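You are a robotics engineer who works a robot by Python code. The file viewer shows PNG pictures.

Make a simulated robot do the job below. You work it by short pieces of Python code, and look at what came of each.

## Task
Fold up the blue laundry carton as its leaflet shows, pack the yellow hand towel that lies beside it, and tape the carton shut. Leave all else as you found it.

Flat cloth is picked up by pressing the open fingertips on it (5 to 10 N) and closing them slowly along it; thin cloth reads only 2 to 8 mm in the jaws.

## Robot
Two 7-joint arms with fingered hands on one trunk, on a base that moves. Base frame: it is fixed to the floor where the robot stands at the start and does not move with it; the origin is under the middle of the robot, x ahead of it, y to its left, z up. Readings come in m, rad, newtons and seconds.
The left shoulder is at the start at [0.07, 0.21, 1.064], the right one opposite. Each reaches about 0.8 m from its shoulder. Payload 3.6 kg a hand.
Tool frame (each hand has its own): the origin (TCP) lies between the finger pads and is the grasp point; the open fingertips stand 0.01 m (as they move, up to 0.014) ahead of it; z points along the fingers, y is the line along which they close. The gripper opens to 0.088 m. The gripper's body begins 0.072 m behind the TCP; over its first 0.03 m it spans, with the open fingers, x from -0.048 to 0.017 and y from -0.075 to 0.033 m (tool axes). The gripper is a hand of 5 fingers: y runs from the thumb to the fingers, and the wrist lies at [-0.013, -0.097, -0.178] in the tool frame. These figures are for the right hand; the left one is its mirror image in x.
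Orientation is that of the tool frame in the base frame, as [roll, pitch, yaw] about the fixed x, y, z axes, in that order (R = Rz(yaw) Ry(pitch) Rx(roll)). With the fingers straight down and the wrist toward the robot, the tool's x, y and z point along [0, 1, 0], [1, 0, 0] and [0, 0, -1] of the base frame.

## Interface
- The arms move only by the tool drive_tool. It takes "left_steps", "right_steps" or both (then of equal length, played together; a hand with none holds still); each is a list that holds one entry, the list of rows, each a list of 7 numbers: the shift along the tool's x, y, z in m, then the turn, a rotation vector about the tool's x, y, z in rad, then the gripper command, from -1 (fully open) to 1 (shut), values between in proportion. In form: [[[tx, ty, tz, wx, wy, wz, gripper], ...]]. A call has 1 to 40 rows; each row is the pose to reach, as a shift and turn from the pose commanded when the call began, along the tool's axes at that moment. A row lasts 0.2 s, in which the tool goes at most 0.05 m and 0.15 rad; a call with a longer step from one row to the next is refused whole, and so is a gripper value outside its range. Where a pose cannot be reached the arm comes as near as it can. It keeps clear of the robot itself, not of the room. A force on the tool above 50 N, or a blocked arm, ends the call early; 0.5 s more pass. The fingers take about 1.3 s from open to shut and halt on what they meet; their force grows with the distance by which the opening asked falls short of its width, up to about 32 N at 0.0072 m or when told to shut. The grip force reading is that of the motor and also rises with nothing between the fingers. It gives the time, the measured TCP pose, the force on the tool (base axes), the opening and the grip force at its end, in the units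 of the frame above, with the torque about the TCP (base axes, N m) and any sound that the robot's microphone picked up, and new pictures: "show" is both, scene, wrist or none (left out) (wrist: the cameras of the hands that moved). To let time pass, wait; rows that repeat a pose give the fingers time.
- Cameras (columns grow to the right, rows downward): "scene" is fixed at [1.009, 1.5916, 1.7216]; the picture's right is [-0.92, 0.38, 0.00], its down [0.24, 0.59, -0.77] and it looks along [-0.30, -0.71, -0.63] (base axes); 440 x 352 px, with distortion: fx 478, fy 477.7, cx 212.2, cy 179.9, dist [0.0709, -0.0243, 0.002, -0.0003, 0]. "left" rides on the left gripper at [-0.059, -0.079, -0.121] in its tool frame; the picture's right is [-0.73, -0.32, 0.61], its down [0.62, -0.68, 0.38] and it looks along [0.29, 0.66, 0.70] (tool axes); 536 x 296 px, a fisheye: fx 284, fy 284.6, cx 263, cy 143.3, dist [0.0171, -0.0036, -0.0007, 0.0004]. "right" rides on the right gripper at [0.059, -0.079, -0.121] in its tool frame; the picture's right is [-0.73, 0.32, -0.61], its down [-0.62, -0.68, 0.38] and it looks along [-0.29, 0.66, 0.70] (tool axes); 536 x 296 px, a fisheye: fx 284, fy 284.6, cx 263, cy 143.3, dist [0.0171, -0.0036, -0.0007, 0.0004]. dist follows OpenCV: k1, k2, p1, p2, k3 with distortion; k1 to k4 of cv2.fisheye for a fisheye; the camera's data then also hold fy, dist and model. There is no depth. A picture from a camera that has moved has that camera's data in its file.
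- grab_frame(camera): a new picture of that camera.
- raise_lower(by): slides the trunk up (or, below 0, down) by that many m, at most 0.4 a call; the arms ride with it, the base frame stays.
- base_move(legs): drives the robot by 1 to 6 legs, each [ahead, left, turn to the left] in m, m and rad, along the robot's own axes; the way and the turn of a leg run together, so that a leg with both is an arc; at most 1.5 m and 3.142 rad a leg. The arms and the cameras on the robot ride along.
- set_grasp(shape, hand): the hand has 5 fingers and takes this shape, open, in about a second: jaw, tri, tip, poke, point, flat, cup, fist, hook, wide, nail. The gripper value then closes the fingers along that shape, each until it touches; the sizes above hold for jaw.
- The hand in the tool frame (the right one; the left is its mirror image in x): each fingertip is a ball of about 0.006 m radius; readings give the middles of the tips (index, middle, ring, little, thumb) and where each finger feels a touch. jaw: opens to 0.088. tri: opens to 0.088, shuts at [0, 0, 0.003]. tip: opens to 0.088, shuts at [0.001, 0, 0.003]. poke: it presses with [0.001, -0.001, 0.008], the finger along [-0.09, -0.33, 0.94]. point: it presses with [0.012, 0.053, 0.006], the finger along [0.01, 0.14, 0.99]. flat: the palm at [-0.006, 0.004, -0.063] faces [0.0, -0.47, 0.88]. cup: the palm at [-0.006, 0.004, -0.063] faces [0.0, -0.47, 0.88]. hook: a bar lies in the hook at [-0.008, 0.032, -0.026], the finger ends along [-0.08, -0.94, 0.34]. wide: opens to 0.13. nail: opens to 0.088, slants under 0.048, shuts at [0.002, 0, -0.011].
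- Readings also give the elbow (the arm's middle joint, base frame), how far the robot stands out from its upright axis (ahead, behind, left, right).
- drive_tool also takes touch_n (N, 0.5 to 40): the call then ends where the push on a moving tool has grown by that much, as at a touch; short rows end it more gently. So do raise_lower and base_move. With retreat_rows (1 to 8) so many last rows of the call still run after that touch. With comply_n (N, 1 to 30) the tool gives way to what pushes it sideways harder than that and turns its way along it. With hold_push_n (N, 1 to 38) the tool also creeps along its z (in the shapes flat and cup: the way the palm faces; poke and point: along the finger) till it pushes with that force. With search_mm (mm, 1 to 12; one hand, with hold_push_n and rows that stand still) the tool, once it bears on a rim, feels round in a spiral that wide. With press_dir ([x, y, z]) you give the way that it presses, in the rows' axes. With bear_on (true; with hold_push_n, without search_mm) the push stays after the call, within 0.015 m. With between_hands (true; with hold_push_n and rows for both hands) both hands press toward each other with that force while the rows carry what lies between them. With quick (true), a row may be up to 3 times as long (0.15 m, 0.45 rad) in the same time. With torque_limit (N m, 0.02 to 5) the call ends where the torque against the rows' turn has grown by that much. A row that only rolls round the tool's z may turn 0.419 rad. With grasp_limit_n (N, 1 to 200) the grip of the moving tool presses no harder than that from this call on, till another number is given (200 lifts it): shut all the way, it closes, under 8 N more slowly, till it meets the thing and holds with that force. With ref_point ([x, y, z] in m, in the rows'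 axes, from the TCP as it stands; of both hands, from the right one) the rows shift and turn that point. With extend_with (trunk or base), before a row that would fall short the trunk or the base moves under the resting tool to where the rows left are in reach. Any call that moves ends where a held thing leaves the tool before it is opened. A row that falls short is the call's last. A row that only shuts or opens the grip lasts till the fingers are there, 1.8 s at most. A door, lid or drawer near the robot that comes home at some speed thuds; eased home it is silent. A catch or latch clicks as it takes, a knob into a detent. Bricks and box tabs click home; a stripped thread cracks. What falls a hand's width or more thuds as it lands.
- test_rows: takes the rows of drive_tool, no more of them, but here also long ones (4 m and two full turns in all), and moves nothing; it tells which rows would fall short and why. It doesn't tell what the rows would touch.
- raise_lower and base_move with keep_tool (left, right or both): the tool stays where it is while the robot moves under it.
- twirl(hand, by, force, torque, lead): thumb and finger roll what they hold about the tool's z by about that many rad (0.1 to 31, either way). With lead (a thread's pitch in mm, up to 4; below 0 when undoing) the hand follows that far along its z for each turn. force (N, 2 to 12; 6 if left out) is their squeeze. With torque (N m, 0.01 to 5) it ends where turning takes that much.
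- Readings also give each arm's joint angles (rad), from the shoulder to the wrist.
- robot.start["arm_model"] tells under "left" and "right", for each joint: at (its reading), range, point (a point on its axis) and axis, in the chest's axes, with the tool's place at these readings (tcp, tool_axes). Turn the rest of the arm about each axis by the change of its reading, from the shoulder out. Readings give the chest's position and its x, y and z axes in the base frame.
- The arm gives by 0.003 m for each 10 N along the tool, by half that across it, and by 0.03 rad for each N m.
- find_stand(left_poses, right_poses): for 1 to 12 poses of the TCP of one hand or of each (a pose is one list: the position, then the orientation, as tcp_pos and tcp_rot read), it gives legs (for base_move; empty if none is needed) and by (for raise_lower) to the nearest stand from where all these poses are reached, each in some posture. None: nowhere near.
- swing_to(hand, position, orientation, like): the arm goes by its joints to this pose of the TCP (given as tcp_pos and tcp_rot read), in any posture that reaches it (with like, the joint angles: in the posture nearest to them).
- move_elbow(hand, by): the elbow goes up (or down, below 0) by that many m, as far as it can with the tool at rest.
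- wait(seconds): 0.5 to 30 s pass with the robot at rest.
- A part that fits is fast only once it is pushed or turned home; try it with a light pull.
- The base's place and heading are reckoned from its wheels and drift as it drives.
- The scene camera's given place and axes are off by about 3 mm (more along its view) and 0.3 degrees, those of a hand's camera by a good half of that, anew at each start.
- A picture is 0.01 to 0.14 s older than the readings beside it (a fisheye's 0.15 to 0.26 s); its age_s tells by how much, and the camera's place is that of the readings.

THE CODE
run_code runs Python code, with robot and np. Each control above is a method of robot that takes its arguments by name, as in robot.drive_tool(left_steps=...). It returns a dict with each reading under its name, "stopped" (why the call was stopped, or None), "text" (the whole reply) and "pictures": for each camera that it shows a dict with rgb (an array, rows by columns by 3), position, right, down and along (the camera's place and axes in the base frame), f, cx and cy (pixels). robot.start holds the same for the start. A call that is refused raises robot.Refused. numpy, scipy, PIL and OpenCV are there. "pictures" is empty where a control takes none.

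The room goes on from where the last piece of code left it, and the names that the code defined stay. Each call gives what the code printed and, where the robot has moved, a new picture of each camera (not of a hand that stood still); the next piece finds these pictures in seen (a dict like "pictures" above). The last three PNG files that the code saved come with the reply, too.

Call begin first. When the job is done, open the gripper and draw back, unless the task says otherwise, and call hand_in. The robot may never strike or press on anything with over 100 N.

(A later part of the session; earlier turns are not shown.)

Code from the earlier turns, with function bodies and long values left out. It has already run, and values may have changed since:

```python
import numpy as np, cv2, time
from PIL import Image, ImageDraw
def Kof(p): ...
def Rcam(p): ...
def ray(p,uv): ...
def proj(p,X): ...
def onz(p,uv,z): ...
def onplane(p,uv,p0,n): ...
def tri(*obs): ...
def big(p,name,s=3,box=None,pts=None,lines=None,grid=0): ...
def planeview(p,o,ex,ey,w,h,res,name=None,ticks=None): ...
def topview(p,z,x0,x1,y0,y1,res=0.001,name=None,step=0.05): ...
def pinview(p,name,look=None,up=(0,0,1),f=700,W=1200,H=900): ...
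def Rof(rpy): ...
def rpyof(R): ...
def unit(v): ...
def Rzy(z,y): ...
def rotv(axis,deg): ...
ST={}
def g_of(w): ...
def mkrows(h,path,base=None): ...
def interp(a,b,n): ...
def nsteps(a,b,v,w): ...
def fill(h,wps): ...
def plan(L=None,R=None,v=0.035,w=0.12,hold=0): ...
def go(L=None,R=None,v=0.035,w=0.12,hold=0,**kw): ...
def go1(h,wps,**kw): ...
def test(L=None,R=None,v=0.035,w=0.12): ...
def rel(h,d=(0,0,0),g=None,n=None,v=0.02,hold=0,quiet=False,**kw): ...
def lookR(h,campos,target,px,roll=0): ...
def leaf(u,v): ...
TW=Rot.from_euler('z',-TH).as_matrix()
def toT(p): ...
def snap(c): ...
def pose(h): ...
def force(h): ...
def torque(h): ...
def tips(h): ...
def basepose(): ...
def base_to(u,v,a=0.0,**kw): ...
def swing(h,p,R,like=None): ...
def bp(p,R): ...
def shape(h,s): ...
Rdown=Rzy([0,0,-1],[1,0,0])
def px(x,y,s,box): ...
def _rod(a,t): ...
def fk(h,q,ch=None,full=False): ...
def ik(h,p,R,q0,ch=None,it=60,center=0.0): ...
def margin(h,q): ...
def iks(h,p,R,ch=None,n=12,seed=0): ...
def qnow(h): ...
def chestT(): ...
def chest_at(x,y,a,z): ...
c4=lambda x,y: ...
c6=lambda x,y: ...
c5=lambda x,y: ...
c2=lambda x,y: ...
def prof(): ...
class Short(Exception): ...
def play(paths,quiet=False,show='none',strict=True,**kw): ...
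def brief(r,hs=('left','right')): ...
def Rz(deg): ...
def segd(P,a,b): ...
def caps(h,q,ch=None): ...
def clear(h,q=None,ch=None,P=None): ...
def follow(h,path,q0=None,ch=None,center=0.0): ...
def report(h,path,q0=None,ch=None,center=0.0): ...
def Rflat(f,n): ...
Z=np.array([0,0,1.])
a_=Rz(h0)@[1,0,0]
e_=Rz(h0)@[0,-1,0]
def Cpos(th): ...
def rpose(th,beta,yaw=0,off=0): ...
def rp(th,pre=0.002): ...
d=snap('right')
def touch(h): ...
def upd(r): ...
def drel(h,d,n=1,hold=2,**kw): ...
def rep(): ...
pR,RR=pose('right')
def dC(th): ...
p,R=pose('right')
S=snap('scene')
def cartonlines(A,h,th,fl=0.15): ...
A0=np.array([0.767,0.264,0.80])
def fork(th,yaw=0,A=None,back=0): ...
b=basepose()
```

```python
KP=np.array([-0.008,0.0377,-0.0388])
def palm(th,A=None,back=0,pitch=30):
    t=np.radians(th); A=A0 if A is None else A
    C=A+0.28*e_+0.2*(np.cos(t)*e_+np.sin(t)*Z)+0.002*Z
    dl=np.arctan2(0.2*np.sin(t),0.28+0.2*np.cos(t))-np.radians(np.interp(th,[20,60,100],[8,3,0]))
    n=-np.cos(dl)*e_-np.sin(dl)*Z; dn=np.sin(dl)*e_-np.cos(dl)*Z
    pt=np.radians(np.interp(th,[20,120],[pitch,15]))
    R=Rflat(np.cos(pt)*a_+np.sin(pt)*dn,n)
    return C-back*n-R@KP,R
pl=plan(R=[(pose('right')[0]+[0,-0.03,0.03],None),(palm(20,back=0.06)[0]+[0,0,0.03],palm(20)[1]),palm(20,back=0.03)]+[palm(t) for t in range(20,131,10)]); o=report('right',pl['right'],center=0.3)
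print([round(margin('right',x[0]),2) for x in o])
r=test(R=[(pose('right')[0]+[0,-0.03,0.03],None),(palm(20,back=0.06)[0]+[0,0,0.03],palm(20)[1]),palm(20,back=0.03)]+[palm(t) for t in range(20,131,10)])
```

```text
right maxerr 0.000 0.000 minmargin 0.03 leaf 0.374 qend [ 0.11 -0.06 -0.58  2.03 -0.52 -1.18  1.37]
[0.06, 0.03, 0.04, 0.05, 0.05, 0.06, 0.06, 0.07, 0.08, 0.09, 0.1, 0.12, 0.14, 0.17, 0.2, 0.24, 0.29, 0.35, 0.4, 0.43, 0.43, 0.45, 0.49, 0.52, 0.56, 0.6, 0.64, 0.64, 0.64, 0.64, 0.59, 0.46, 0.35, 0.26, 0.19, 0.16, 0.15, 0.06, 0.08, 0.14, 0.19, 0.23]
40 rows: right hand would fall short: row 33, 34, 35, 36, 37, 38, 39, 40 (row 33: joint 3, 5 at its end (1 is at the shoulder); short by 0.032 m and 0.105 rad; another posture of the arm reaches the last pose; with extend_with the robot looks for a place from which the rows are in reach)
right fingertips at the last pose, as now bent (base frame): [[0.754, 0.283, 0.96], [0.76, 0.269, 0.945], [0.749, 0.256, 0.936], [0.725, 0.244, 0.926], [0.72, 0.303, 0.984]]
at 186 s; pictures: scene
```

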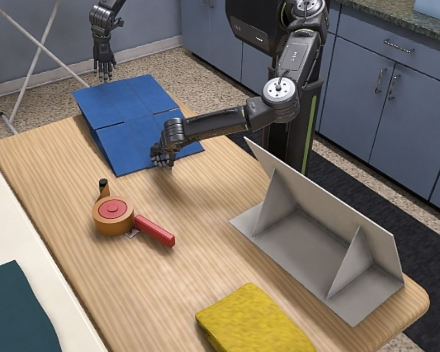

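```python
def palm(th,A=None,back=0,p0=30,p1=15):
    t=np.radians(th); A=A0 if A is None else A
    C=A+0.28*e_+0.2*(np.cos(t)*e_+np.sin(t)*Z)+0.002*Z
    dl=np.arctan2(0.2*np.sin(t),0.28+0.2*np.cos(t))-np.radians(np.interp(th,[20,60,100],[8,3,0]))
    n=-np.cos(dl)*e_-np.sin(dl)*Z; dn=np.sin(dl)*e_-np.cos(dl)*Z
    pt=np.radians(np.interp(th,[20,120],[p0,p1]))
    R=Rflat(np.cos(pt)*a_+np.sin(pt)*dn,n)
    return C-back*n-R@KP,R
for p0,p1 in ((30,40),(20,0),(15,-20),(10,-30)):
    k=dict(p0=p0,p1=p1)
    W=[(pose('right')[0]+[0,-0.03,0.03],None),(palm(20,back=0.06,**k)[0]+[0,0,0.03],palm(20,**k)[1]),palm(20,back=0.03,**k)]+[palm(t,**k) for t in range(20,131,10)]
    print(p0,p1); o=report('right',plan(R=W)['right'],center=0.3); r=test(R=W)
```

```text
30 40
right maxerr 0.010 0.047 minmargin 0.03 leaf 0.351 qend [ 1.72  0.2  -2.08  1.84  0.86 -1.38  2.97]
40 rows: right hand would fall short: row 31, 32, 33, 34, 35, 36, 37, 38, 39, 40 (row 31: joint 5 at its end (1 is at the shoulder); short by 0.026 m and 0.087 rad; another posture of the arm reaches the last pose; with extend_with the robot looks for a place from which the rows are in reach)
right fingertips at the last pose, as now bent (base frame): [[0.753, 0.268, 0.945], [0.75, 0.253, 0.93], [0.734, 0.244, 0.925], [0.705, 0.24, 0.924], [0.736, 0.296, 0.976]]
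20 0
right maxerr 0.000 0.000 minmargin 0.03 leaf 0.397 qend [ 0.1   0.16 -0.63  2.05 -0.44 -0.91  1.42]
40 rows: right hand would fall short: row 36, 37, 38 (row 36: joint 5 at its end (1 is at the shoulder); short by 0.009 m and 0.017 rad; another posture of the arm reaches the last pose; with extend_with the robot looks for a place from which the rows are in reach)
right fingertips at the last pose, as now bent (base frame): [[0.75, 0.292, 0.969], [0.761, 0.28, 0.955], [0.755, 0.265, 0.944], [0.735, 0.249, 0.93], [0.71, 0.304, 0.986]]
15 -20
right maxerr 0.000 0.000 minmargin 0.03 leaf 0.431 qend [ 0.03  0.24 -0.53  1.98 -0.22 -0.41  1.15]
40 rows: every row is in reach
right fingertips at the last pose, as now bent (base frame): [[0.74, 0.301, 0.98], [0.756, 0.293, 0.969], [0.757, 0.278, 0.956], [0.746, 0.258, 0.938], [0.695, 0.302, 0.986]]
10 -30
right maxerr 0.000 0.000 minmargin 0.03 leaf 0.433 qend [ 0.03  0.27 -0.49  1.9   0.25 -0.19  0.66]
40 rows: every row is in reach
right fingertips at the last pose, as now bent (base frame): [[0.733, 0.305, 0.984], [0.752, 0.299, 0.975], [0.756, 0.284, 0.963], [0.749, 0.264, 0.943], [0.688, 0.3, 0.985]]
at 186 s; pictures: scene
```

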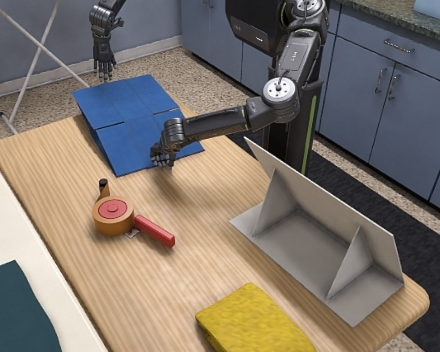

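```python
k=dict(p0=15,p1=-20)
RA=Rz(5)@rotv(a_,-30)@Rzy([0,0,-1],e_)
pL,RL=pose('left')
pa=A0-0.03*e_-0.009*a_+[0,0,0.03]
r=go(L=[(pL-0.015*e_+[0,0,0.01],RL,0.9),(pa,RA)]); print(clear('left'))
r=rel('left',[0,0,-0.03],v=0.005,touch_n=2.5); print(tips('left'))
r=go(R=[(pose('right')[0]+[0,-0.03,0.03],None),(palm(20,back=0.06,**k)[0]+[0,0,0.03],palm(20,**k)[1]),palm(20,back=0.03,**k)])
c=snap('left'); print(onz(c,(330,130),0.806))
```

```text
t=187.5
  L p=[0.7627 0.2961 0.831 ] y=[-0.02 -0.87  0.5 ] z=[-0.01 -0.5  -0.87] F=[ 0.1 -0.3 -0.3] w=0.0043 gf=0.0 q=[ 0.9  0.6 -1.1  1.   2.3 -1.2 -1.8]
0.031
t=189.1
  L p=[0.7628 0.2954 0.8154] y=[-0.02 -0.87  0.5 ] z=[-0.01 -0.5  -0.87] F=[-0.1  0.1  0.6] w=0.0047 gf=0.0 q=[ 0.9  0.6 -1.1  0.9  2.3 -1.2 -1.8]
  left_touch: [-, -, -, -, [-0.0031, -0.0124, 0.0101]]
  stopped in row 6 (left hand): the force on the tool changed by as much as was asked; the commanded pose now lies on the row's line, as far along as the tool got
[[0.7573 0.2873 0.8163]
 [0.7713 0.2866 0.8157]
 [0.7853 0.287  0.8194]
 [0.799  0.2907 0.8291]
 [0.7629 0.3021 0.8085]]
t=196.6
  R p=[ 0.7029 -0.1785  0.8799] y=[ 0.79 -0.56 -0.22] z=[ 0.55  0.82 -0.13] F=[-0.3  0.1 -0.9] w=0.0000 gf=0.0 q=[-0.4  0.9  0.   1.8  2.5 -0.2 -0.1]
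[0.7189 0.256  0.806 ]
at 197 s; pictures: scene, right, left
```

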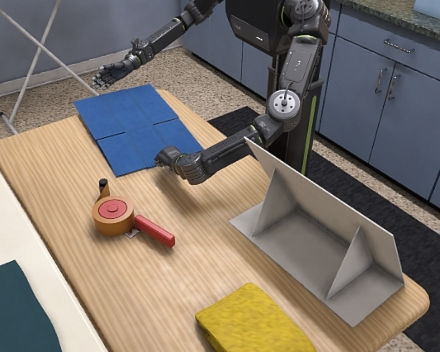

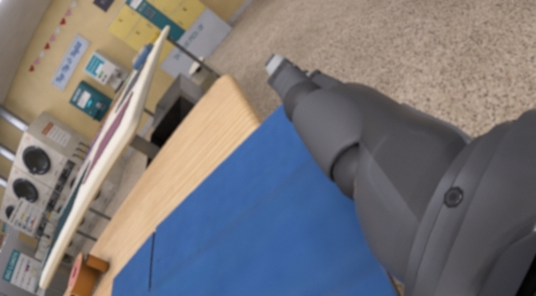

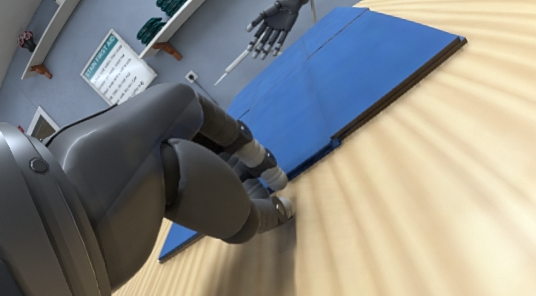

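```python
S=snap('scene'); c=snap('left')
r=upd(robot.wait(seconds=5)); S2=snap('scene')
Image.fromarray(np.hstack([np.array(big(x,None,5,(60,60,215,190),lines=cartonlines(np.array([0.767,0.262,0.80]),-6.6,10) if x is S else None)) for x in (S,S2)])).save('a.png')
big(c,'b.png',3,lines=cartonlines(np.array([0.767,0.262,0.803]),-6.6,10));
```

```text
at 202 s; pictures: scene, a.png, b.png
```

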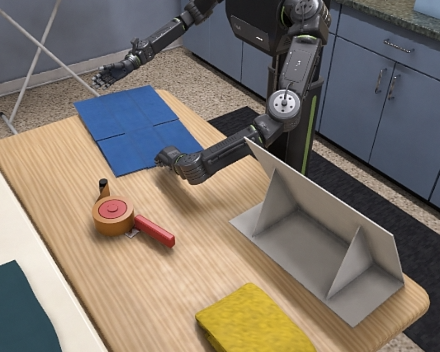

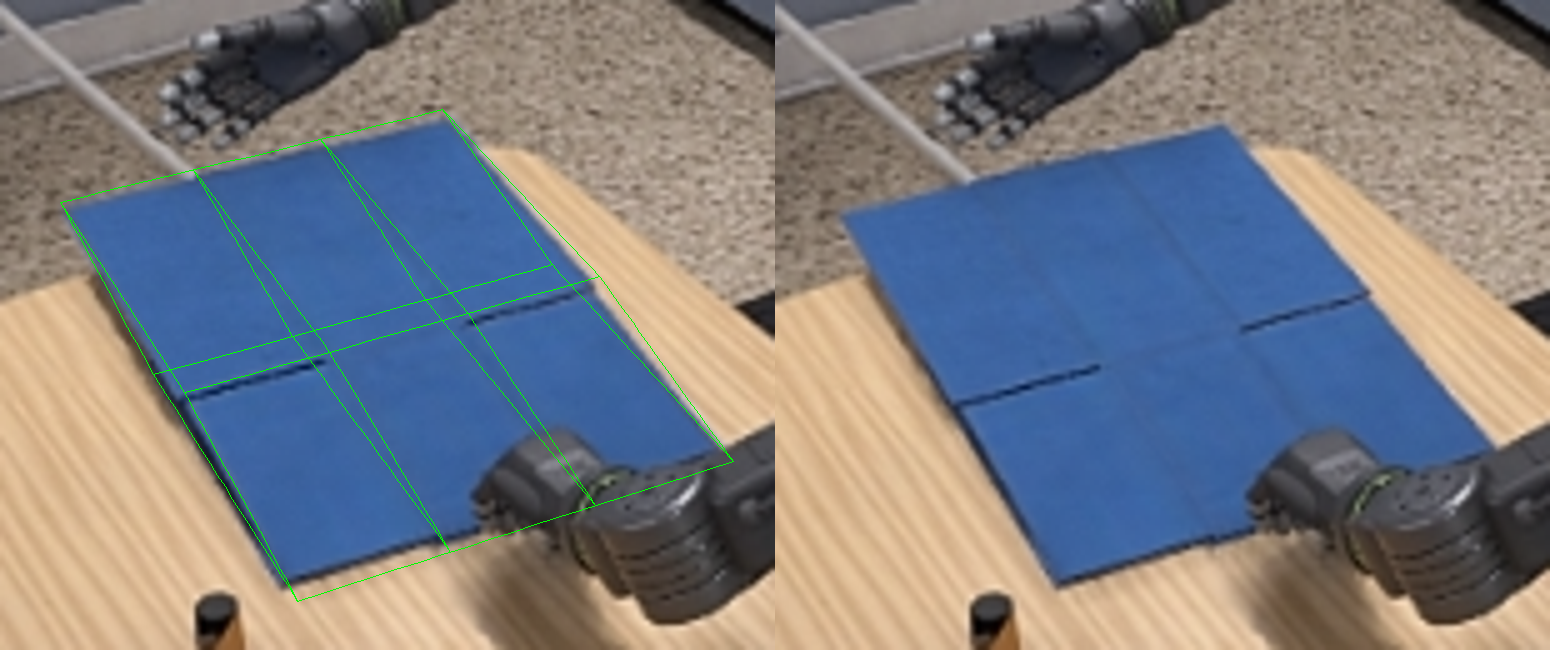

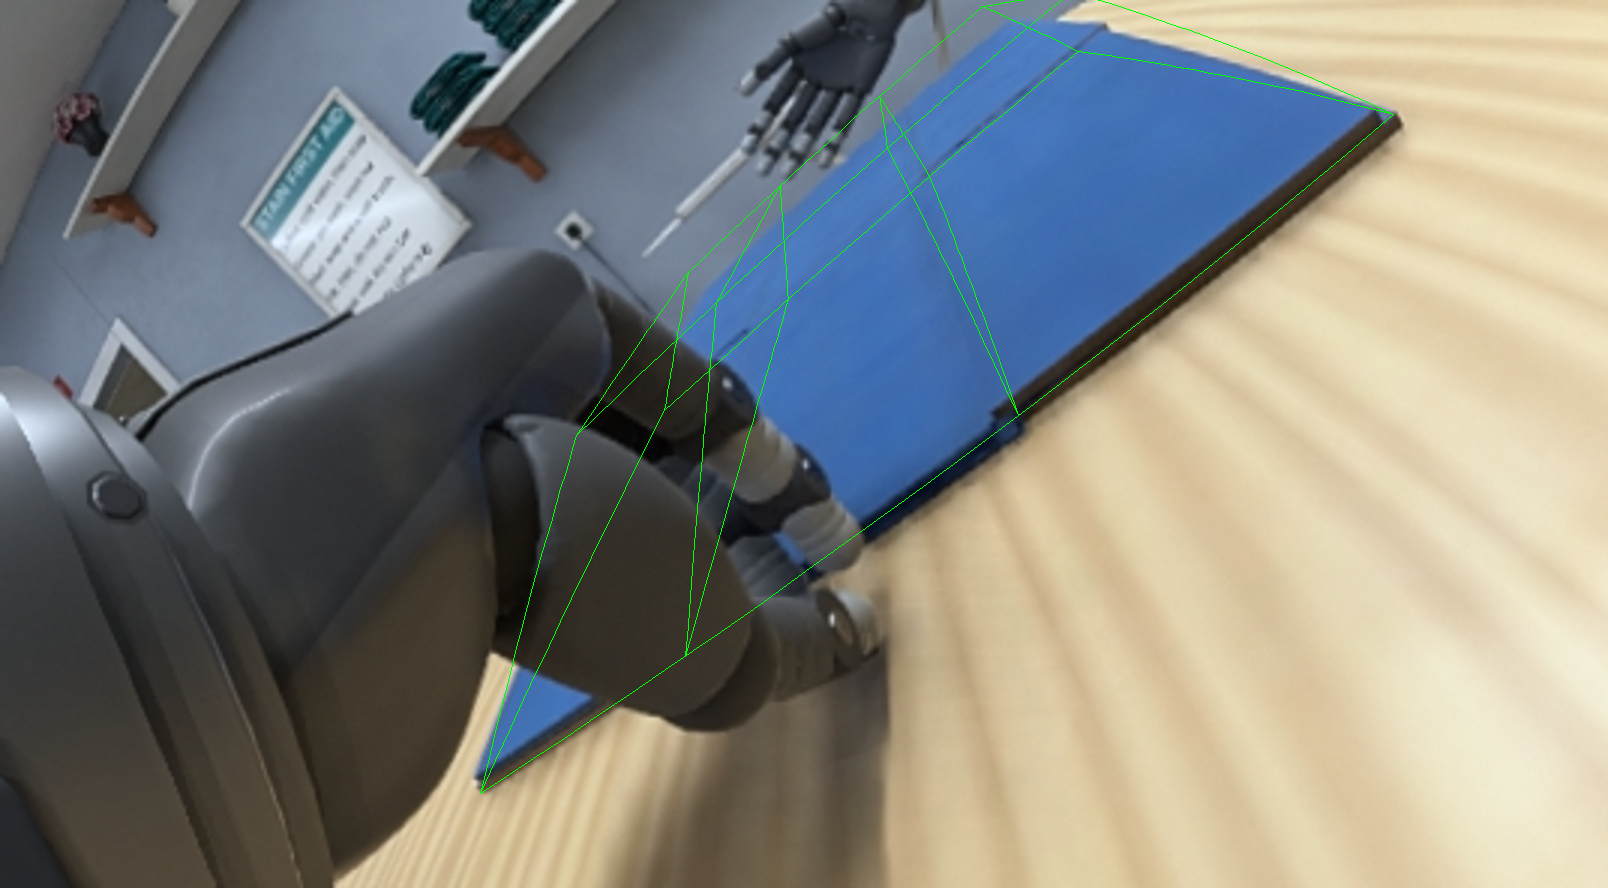

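```python
RA=Rz(2)@Rzy([0,0,-1],e_)
A0=np.array([0.767,0.262,0.80])
pa=A0-0.03*e_-0.009*a_+[0,0,0.03]
r=go(L=[(pa,RA,0.8)])
r=rel('left',[0,0,-0.03],v=0.005,touch_n=2.5); print(tips('left'))
r=drel('left',0.013*e_-0.002*Z,n=3)
r=go(R=[palm(4,back=0.035,**k)]); print(tips('right'))
r=rel('right',-0.055*e_,v=0.004,touch_n=5)
r=upd(robot.wait(seconds=0.5)); rep(); print(palm(4,**k)[0], ST.get('right_touch'))
```

```text
t=203.0
  L p=[0.7601 0.2922 0.8298] y=[-0.08 -1.    0.01] z=[ 0.   -0.01 -1.  ] F=[-0.1  0.1 -1. ] w=0.0100 gf=0.0 q=[ 1.1  0.7 -1.4  1.3  1.9 -1.1 -1.3]
t=204.8
  L p=[0.76   0.2921 0.8114] y=[-0.08 -1.   -0.  ] z=[-0.  0. -1.] F=[ 0.4 -0.1  3.1] w=0.0066 gf=0.1 q=[ 1.1  0.6 -1.4  1.2  1.9 -1.1 -1.3]
  left_touch: [[-0.0077, 0.0114, 0.0099], -, -, -, [-0.0023, -0.0126, 0.0099]]
  stopped in row 6 (left hand): the force on the tool changed by as much as was asked; the commanded pose now lies on the row's line, as far along as the tool got
[[0.7533 0.2829 0.8078]
 [0.7684 0.2815 0.8078]
 [0.7819 0.2796 0.8109]
 [0.7942 0.2778 0.8208]
 [0.761  0.3032 0.8087]]
t=207.6
  R p=[ 0.7022 -0.1972  0.8306] y=[ 0.8  -0.54 -0.28] z=[ 0.56  0.83 -0.02] F=[-0.6 -0.2  0.9] w=0.0000 gf=0.1 q=[-0.3  0.6  0.1  1.5  2.4 -0.5 -0.1]
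  left_touch: [-, [0.009, 0.0196, 0.0032], -, -, -]
[[ 0.7564 -0.2588  0.8183]
 [ 0.7623 -0.2567  0.7977]
 [ 0.75   -0.2575  0.7824]
 [ 0.7248 -0.2507  0.7687]
 [ 0.7254 -0.2604  0.8508]]
t=210.8
  R p=[ 0.7079 -0.1556  0.8304] y=[ 0.79 -0.54 -0.27] z=[ 0.56  0.83 -0.03] F=[-0.2 -1.6 -0.7] w=0.0805 gf=0.1 q=[-0.3  0.6  0.   1.6  2.3 -0.4 -0. ]
  left_touch: [-, [0.0093, 0.0196, 0.0046], -, -, -]
  right_touch: [[0.0058, 0.0814, -0.0198], [-0.0047, 0.0689, -0.0326], -, -, -]
  stopped in row 14 (right hand): the force on the tool changed by as much as was asked; the commanded pose now lies on the row's line, as far along as the tool got
[ 0.708  -0.1558  0.8304] FL [1.2 3.2 4.1] FR [-0.3 -1.2  0.6] [[0.763, -0.217, 0.814], [0.743, -0.22, 0.807]] [[0.769, 0.261, 0.806]] None
[ 0.7054 -0.1629  0.8332] [[0.0054, 0.0818, -0.0196], [-0.0059, 0.0694, -0.0328], None, None, None]
at 211 s; pictures: scene, right, left
```

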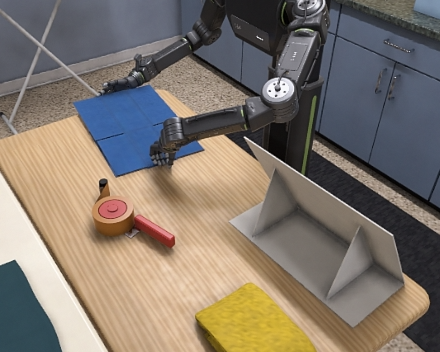

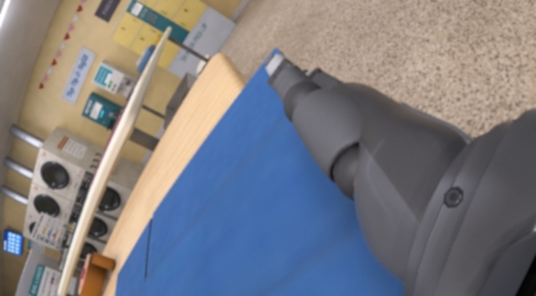

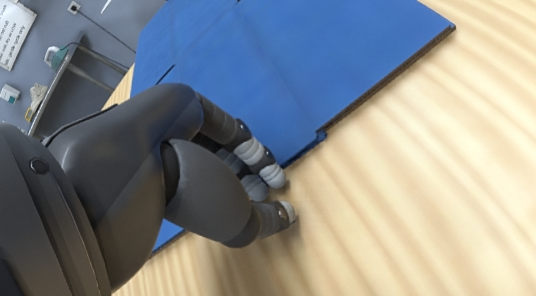

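```python
for i in range(6):
    r=drel('right',-0.003*e_+(0.009 if i>0 else 0)*Z,n=2); rep()
    if np.linalg.norm(force('right'))>18: break
for i in range(3):
    r=upd(robot.wait(seconds=1.5)); print(TW@np.array(r['right_mean force']),end=' '); rep()
```

```text
[ 0.7055 -0.1542  0.83  ] FL [0.5 6.  2.8] FR [-1.3 -7.7 -1.1] [[0.76, -0.214, 0.815], [0.735, -0.214, 0.807]] [[0.755, 0.265, 0.806], [0.769, 0.263, 0.805]] None
[ 0.7073 -0.1505  0.8375] FL [0.5 6.1 4.5] FR [-1.6 -6.7 -0.5] [[0.763, -0.215, 0.82], [0.747, -0.217, 0.814]] [[0.769, 0.263, 0.806]] None
[ 0.7084 -0.1499  0.8474] FL [0.7 6.2 5.3] FR [-0.6 -9.4  0.1] [[0.763, -0.212, 0.832], [0.742, -0.214, 0.825]] [[0.751, 0.268, 0.807], [0.77, 0.266, 0.806]] None
[ 0.7077 -0.1485  0.8562] FL [0.9 9.6 6.8] FR [ -0.8 -11.6   1.5] [[0.762, -0.21, 0.842], [0.738, -0.212, 0.834]] [[0.751, 0.268, 0.805], [0.769, 0.266, 0.807]] None
[ 0.7063 -0.1451  0.8654] FL [0.8 9.4 7.2] FR [ -1.7 -11.3   1.1] [[0.759, -0.211, 0.848], [0.72, -0.208, 0.849]] [[0.751, 0.269, 0.806], [0.768, 0.266, 0.806]] None
[ 0.7078 -0.1421  0.8741] FL [ 0.6 10.7  7. ] FR [ -1.2 -14.1   3.5] [[0.756, -0.208, 0.862]] [[0.752, 0.268, 0.806], [0.768, 0.266, 0.806]] None
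[  0.0144 -13.8319   3.16  ] [ 0.7078 -0.1439  0.8748] FL [ 1.2 10.5  7.7] FR [ -0.4 -15.5   4.1] [[0.756, -0.207, 0.863]] [[0.754, 0.269, 0.805], [0.768, 0.267, 0.806]] None
[ -0.0915 -14.9668   3.53  ] [ 0.7073 -0.1436  0.8745] FL [-0.9  9.9  8. ] FR [ -0.6 -15.9   3.7] [[0.757, -0.206, 0.864]] [[0.752, 0.269, 0.806], [0.768, 0.266, 0.807]] None
[ -0.0161 -15.22     3.88  ] [ 0.707  -0.143   0.8747] FL [ 0.1 10.7  9.1] FR [ -0.4 -14.9   3.6] [[0.758, -0.205, 0.864]] [[0.752, 0.269, 0.808], [0.767, 0.265, 0.808]] None
at 225 s; pictures: scene, right
```

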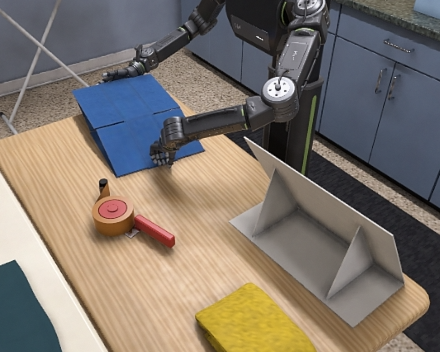

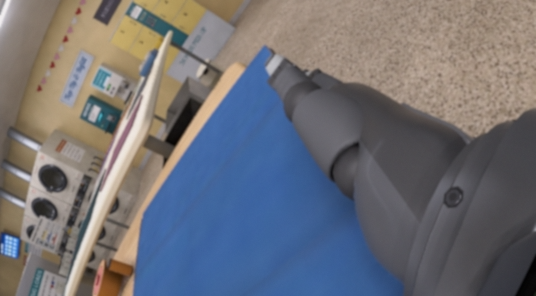

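```python
print(palm(17,**k)[0],pose('right')[0])
def Aof(th):
    y=np.interp(th,[17,35,60,90,110,125],[0.268,0.262,0.258,0.246,0.222,0.195]); return np.array([0.767,0.262,0.8])+(0.262-y)*e_
def pp_(th,back=-0.003): 
    p,R=palm(th,A=Aof(th),back=back,**k); return (p-0.012*a_*min(1,(th-17)/40),R,-1)
def Mom(th):
    F=TW@np.array(ST['right_mean force']); t=np.radians(th); return round(0.2*((F@e_)*np.sin(t)-F[2]*np.cos(t)),2),F.round(1)
cur=17
for th in (26,36,48,60,75,90):
    r=play({'right':[pp_(t) for t in np.arange(cur+2,th+0.1,2)]+[pp_(th)]},quiet=True); cur=th
    r=upd(robot.wait(seconds=0.5)); m1=Mom(th); r=upd(robot.wait(seconds=2)); print(th,m1,Mom(th)); rep()
    if not any(touch('right')): break
big(snap('scene'),'a.png',4,(40,20,260,220));
```

```text
[ 0.7065 -0.1533  0.8729] [ 0.707  -0.143   0.8747]
26 (np.float64(0.14), array([ 0.5, -7.9,  3. ])) (np.float64(0.2), array([ 0.3, -7.1,  2.3]))
[ 0.7068 -0.1309  0.8977] FL [0.8 9.4 8.6] FR [ 0.6 -7.1  2.1] [[0.761, -0.192, 0.897]] [[0.752, 0.27, 0.808], [0.768, 0.267, 0.808]] None
36 (np.float64(0.38), array([-0.3, -2.7, -0.4])) (np.float64(0.32), array([-0.1, -2.7, -0. ]))
[ 0.7044 -0.1177  0.9223] FL [0.8 4.2 9.8] FR [-0.1 -1.8 -0.2] [[0.757, -0.179, 0.932]] [[0.767, 0.255, 0.813]] None
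48 (np.float64(0.51), array([-0.7, -3. , -0.4])) (np.float64(0.46), array([-0.6, -2.8, -0.2]))
[ 0.701  -0.0938  0.9443] FL [-0.7  6.5 11.8] FR [-0.4 -3.6 -0.2] [[0.764, -0.156, 0.946]] [[0.766, 0.253, 0.818]] None
60 (np.float64(0.43), array([ 0.1, -3.1,  1.1])) (np.float64(0.34), array([-0.1, -2.3,  0.5]))
[ 0.7029 -0.0614  0.9636] FL [0.7 2.2 2.8] FR [ 0.3 -2.9  0.4] [[0.757, -0.116, 0.991], [0.767, -0.121, 0.978]] [[0.765, 0.24, 0.835]] None
75 (np.float64(0.25), array([-0.1, -1.2, -0.3])) (np.float64(0.21), array([ 0.1, -1. , -0.4]))
[ 0.7073 -0.0226  0.9742] FL [-0.1  0.8  1.3] FR [-0.1 -1.6  0.1] [[0.772, -0.077, 0.998]] [[0.765, 0.239, 0.836]] None
90 (np.float64(0.15), array([ 0.1, -0.8,  0.2])) (np.float64(0.13), array([ 0.2, -0.7,  0.6]))
[0.7088 0.0185 0.9753] FL [-0.2  0.7  0.5] FR [-0.5 -0.6  0.3] [[0.766, -0.03, 1.006]] [[0.749, 0.272, 0.801], [0.765, 0.239, 0.838]] None
at 251 s; pictures: scene, right, left, a.png
```

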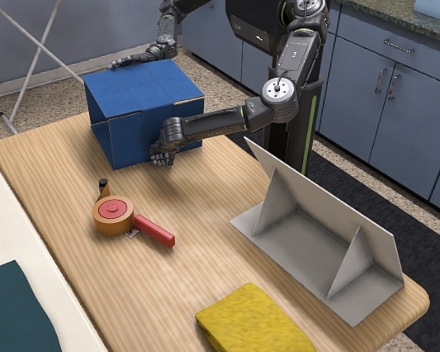

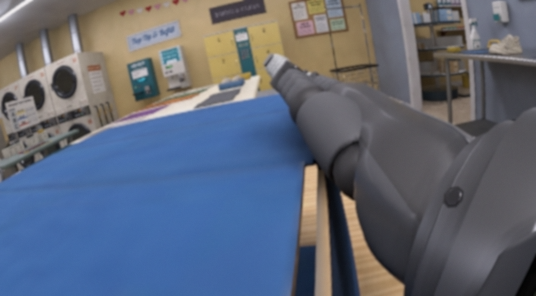

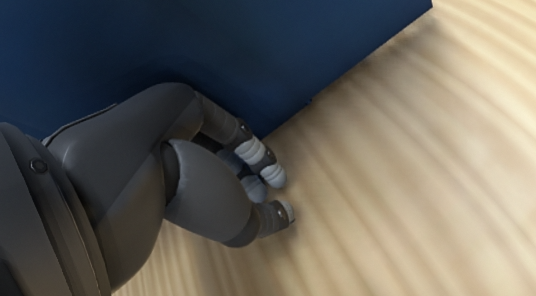

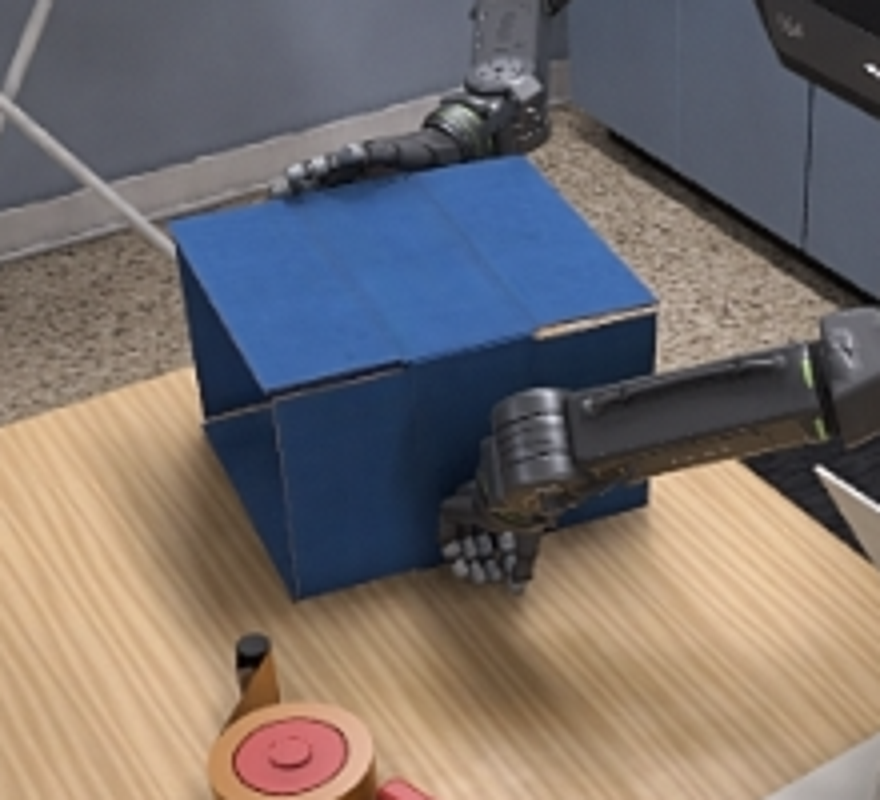

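```python
for th in (102,114,126):
    r=play({'right':[pp_(t) for t in np.arange(cur+2,th+0.1,2)]+[pp_(th)]},quiet=True); cur=th
    r=upd(robot.wait(seconds=0.5)); m1=Mom(th); r=upd(robot.wait(seconds=3)); print(th,m1,Mom(th)); rep()
    if not any(touch('right')): break
big(snap('scene'),'a.png',4,(40,20,260,220));
```

```text
102 (np.float64(0.3), array([-0. , -1.5,  0.2])) (np.float64(0.23), array([ 0. , -1.2,  0. ]))
[0.7129 0.0435 0.9667] FL [0.6 0.3 2.2] FR [-0.3 -0.8  0.2] [[0.774, -0.01, 0.992]] [[0.764, 0.247, 0.88], [0.757, 0.295, 0.801]] None
114 (np.float64(0.32), array([-0. , -1.6,  0.3])) (np.float64(0.19), array([-0.2, -0.7,  0.8]))
[0.7154 0.0617 0.9496] FL [0.2 0.7 1.4] FR [ 1.  -0.6 -0.4] [[0.773, 0.009, 0.979]] [[0.765, 0.247, 0.881], [0.757, 0.295, 0.801]] None
126 (np.float64(0.27), array([ 0.3, -1.3,  0.5])) (np.float64(0.32), array([ 0.2, -1.1,  1.2]))
[0.7174 0.0782 0.9269] FL [ 0.6 -0.1  2.3] FR [-0.3  0.1  0.6] [[0.663, 0.043, 0.957]] [[0.758, 0.295, 0.801]] None
at 268 s; pictures: scene, right, a.png
```

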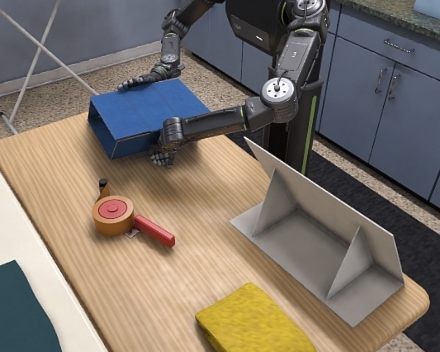

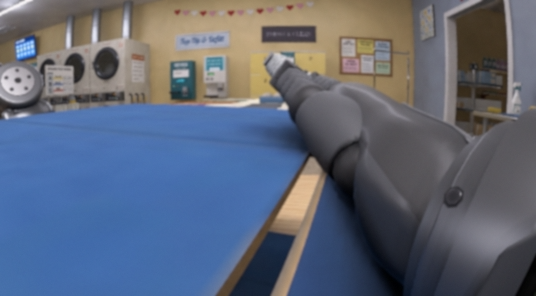

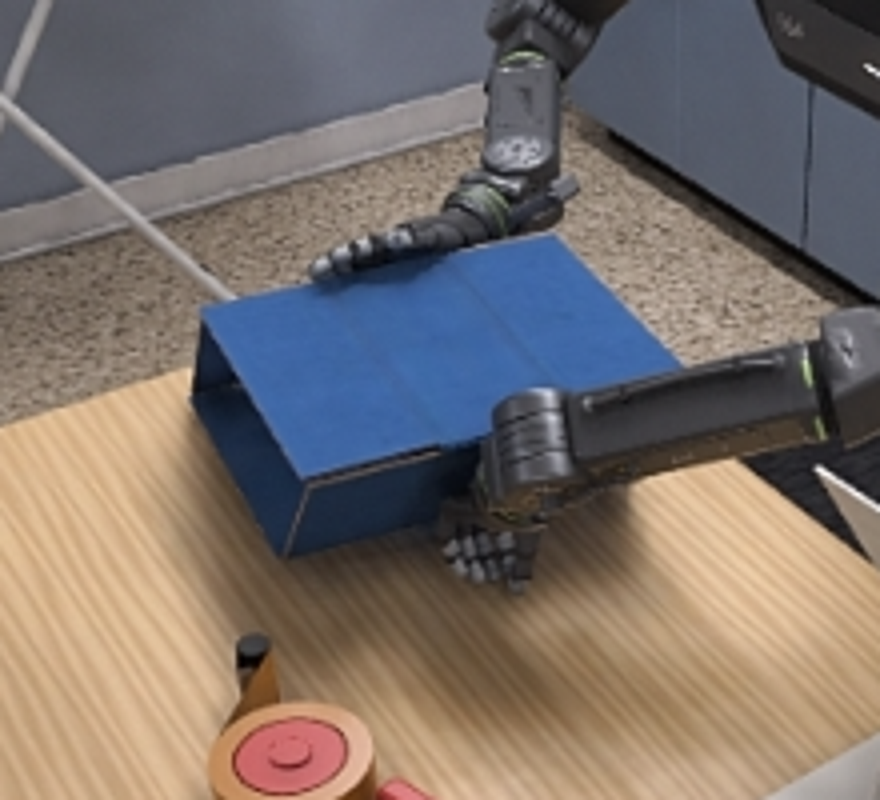

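```python
r=upd(robot.wait(seconds=10)); print(Mom(126)); rep()
A1=Aof(126)
def pb_(th): 
    p,R=palm(th,A=A1,back=0.0,**k); return (p-0.012*a_,R,-1)
ims=[]
for th in (114,102,92):
    r=play({'right':[pb_(t) for t in np.arange(cur-2,th-0.1,-2)]+[pb_(th)]},quiet=True); cur=th
    r=upd(robot.wait(seconds=3)); print(th,Mom(th)); rep()
    ims.append(np.array(big(snap('scene'),None,3,(70,40,230,190),lines=cartonlines(A1,-6.6,th))))
Image.fromarray(np.hstack(ims)).save('a.png')
```

```text
(np.float64(0.19), array([-0.1, -0.6,  0.8]))
[0.7174 0.0781 0.9269] FL [-0.9  1.8  2.2] FR [ 0.4 -0.8  0.6] [[0.664, 0.043, 0.958]] [[0.758, 0.295, 0.799]] None
114 (np.float64(0.01), array([ 0. , -0.1, -0.1]))
[0.7122 0.0431 0.951 ] FL [-0.6 -0.6  1.9] FR [ 0.1 -0.1 -0.1] [] [[0.758, 0.296, 0.8]] None
102 (np.float64(0.03), array([ 0. , -0.2,  0. ]))
[0.7079 0.0046 0.9679] FL [-0.1 -0.5  0.9] FR [-0.3  0.1  0. ] [] [[0.758, 0.295, 0.8]] None
92 (np.float64(-0.0), array([-0. ,  0. , -0.1]))
[ 0.7072 -0.0299  0.976 ] FL [0.  0.1 0.2] FR [ 0.4 -0.2 -0.3] [] [[0.758, 0.295, 0.8]] None
at 293 s; pictures: scene, right, left, a.png
```

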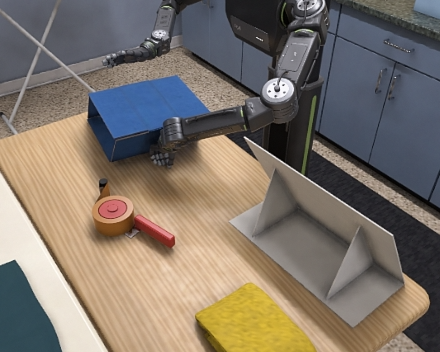

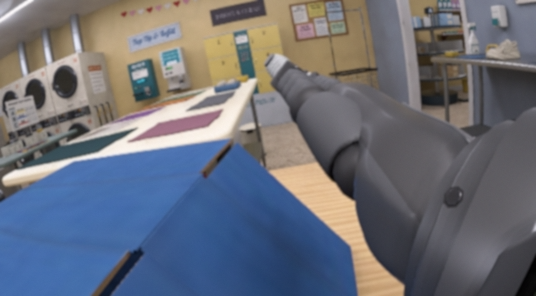

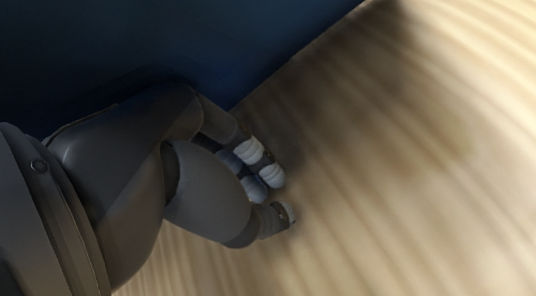

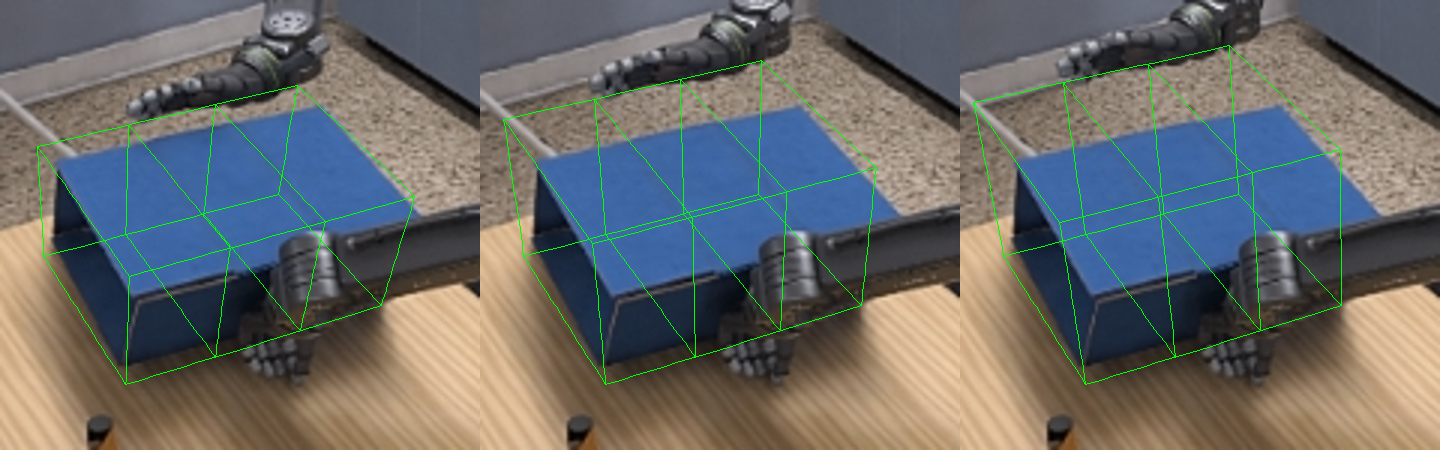

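```python
pL,RL=pose('left'); pR,RR=pose('right')
r=go(L=[(pL+[0,0.05,0.01],RL),(pL+[-0.05,0.09,0.12],Rz(30)@RL,-0.6),([0.66,0.42,1.05],Rdown,-0.6)],R=[(pR+[0,-0.04,0.03],RR),(pR+[-0.01,-0.1,0.06],RR),([0.68,-0.22,1.05],Rdown)]); print(clear('left'))
r=shape('right','jaw')
r=base_to(0.13,0.06)
S=snap('scene'); c=snap('left'); d=snap('right')
LN_=cartonlines(np.array([0.76,0.175,0.80]),-6.6,125)
big(S,'a.png',5,(70,40,230,190),lines=LN_,grid=10); big(c,'b.png',3,lines=LN_,grid=10); big(d,'c.png',3,lines=LN_,grid=10);
```

```text
t=296.5
  L p=[0.6596 0.4204 1.0509] y=[1.   0.01 0.01] z=[ 0.01 -0.   -1.  ] F=[0.4 0.6 0.2] w=0.0690 gf=0.0 q=[ 1.4  1.4 -1.3  2.4  1.1 -1.3  1.1]
  R p=[ 0.6803 -0.2117  1.0485] y=[ 1.   -0.01  0.05] z=[ 0.05  0.07 -1.  ] F=[ 0.3 -0.5  1.1] w=0.0000 gf=0.1 q=[-0.2  2.6 -0.4  2.2  2.4  0.   0.2]
  right hand out of reach, approached as far as the arm can: row 17 (row 17: joint 2 at its end (1 is at the shoulder); short by 0.007 m and 0.087 rad)
Traceback (most recent call last):
  File "code55", line 3, in <module>
    r=go(L=[(pL+[0,0.05,0.01],RL),(pL+[-0.05,0.09,0.12],Rz(30)@RL,-0.6),([0.66,0.42,1.05],Rdown,-0.6)],R=[(pR+[0,-0.04,0.03],RR),(pR+[-0.01,-0.1,0.06],RR),([0.68,-0.22,1.05],Rdown)]); print(clear('left'))
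Short: fell short or stopped
at 297 s; pictures: scene, right, left
```

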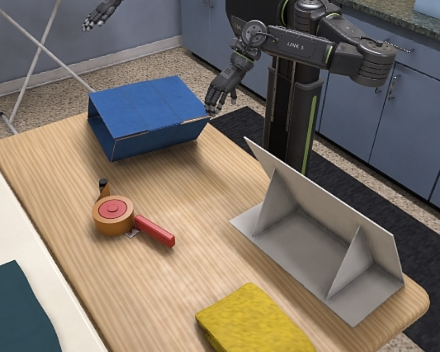

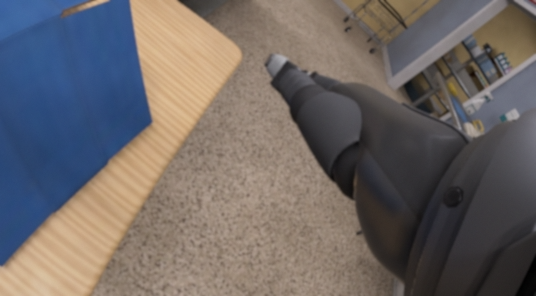

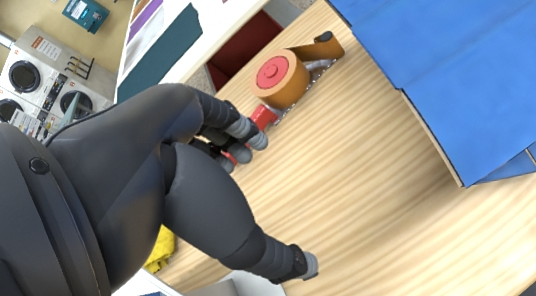

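```python
r=shape('right','jaw')
r=base_to(0.13,0.06)
S=snap('scene'); c=snap('left'); d=snap('right')
LN_=cartonlines(np.array([0.76,0.175,0.80]),-6.6,125)
big(S,'a.png',5,(70,40,230,190),lines=LN_,grid=10); big(c,'b.png',3,lines=LN_,grid=10); big(d,'c.png',3,lines=LN_,grid=10);
```

```text
t=299.6
  L p=[0.5711 0.3232 1.0511] y=[1.   0.01 0.01] z=[ 0.01 -0.   -1.  ] F=[-0.3  0.3 -0.6] w=0.0690 gf=0.0 q=[ 1.4  1.4 -1.3  2.4  1.1 -1.3  1.1]
  R p=[ 0.5934 -0.3082  1.0473] y=[ 1.   -0.01  0.05] z=[ 0.05  0.07 -1.  ] F=[-0.5 -0.1 -1.1] w=0.0818 gf=0.1 q=[-0.2  2.6 -0.4  2.2  2.3  0.1  0.2]
base [0.1312 0.0587 0.001 ]
at 300 s; pictures: scene, right, left, a.png, b.png, c.png
```

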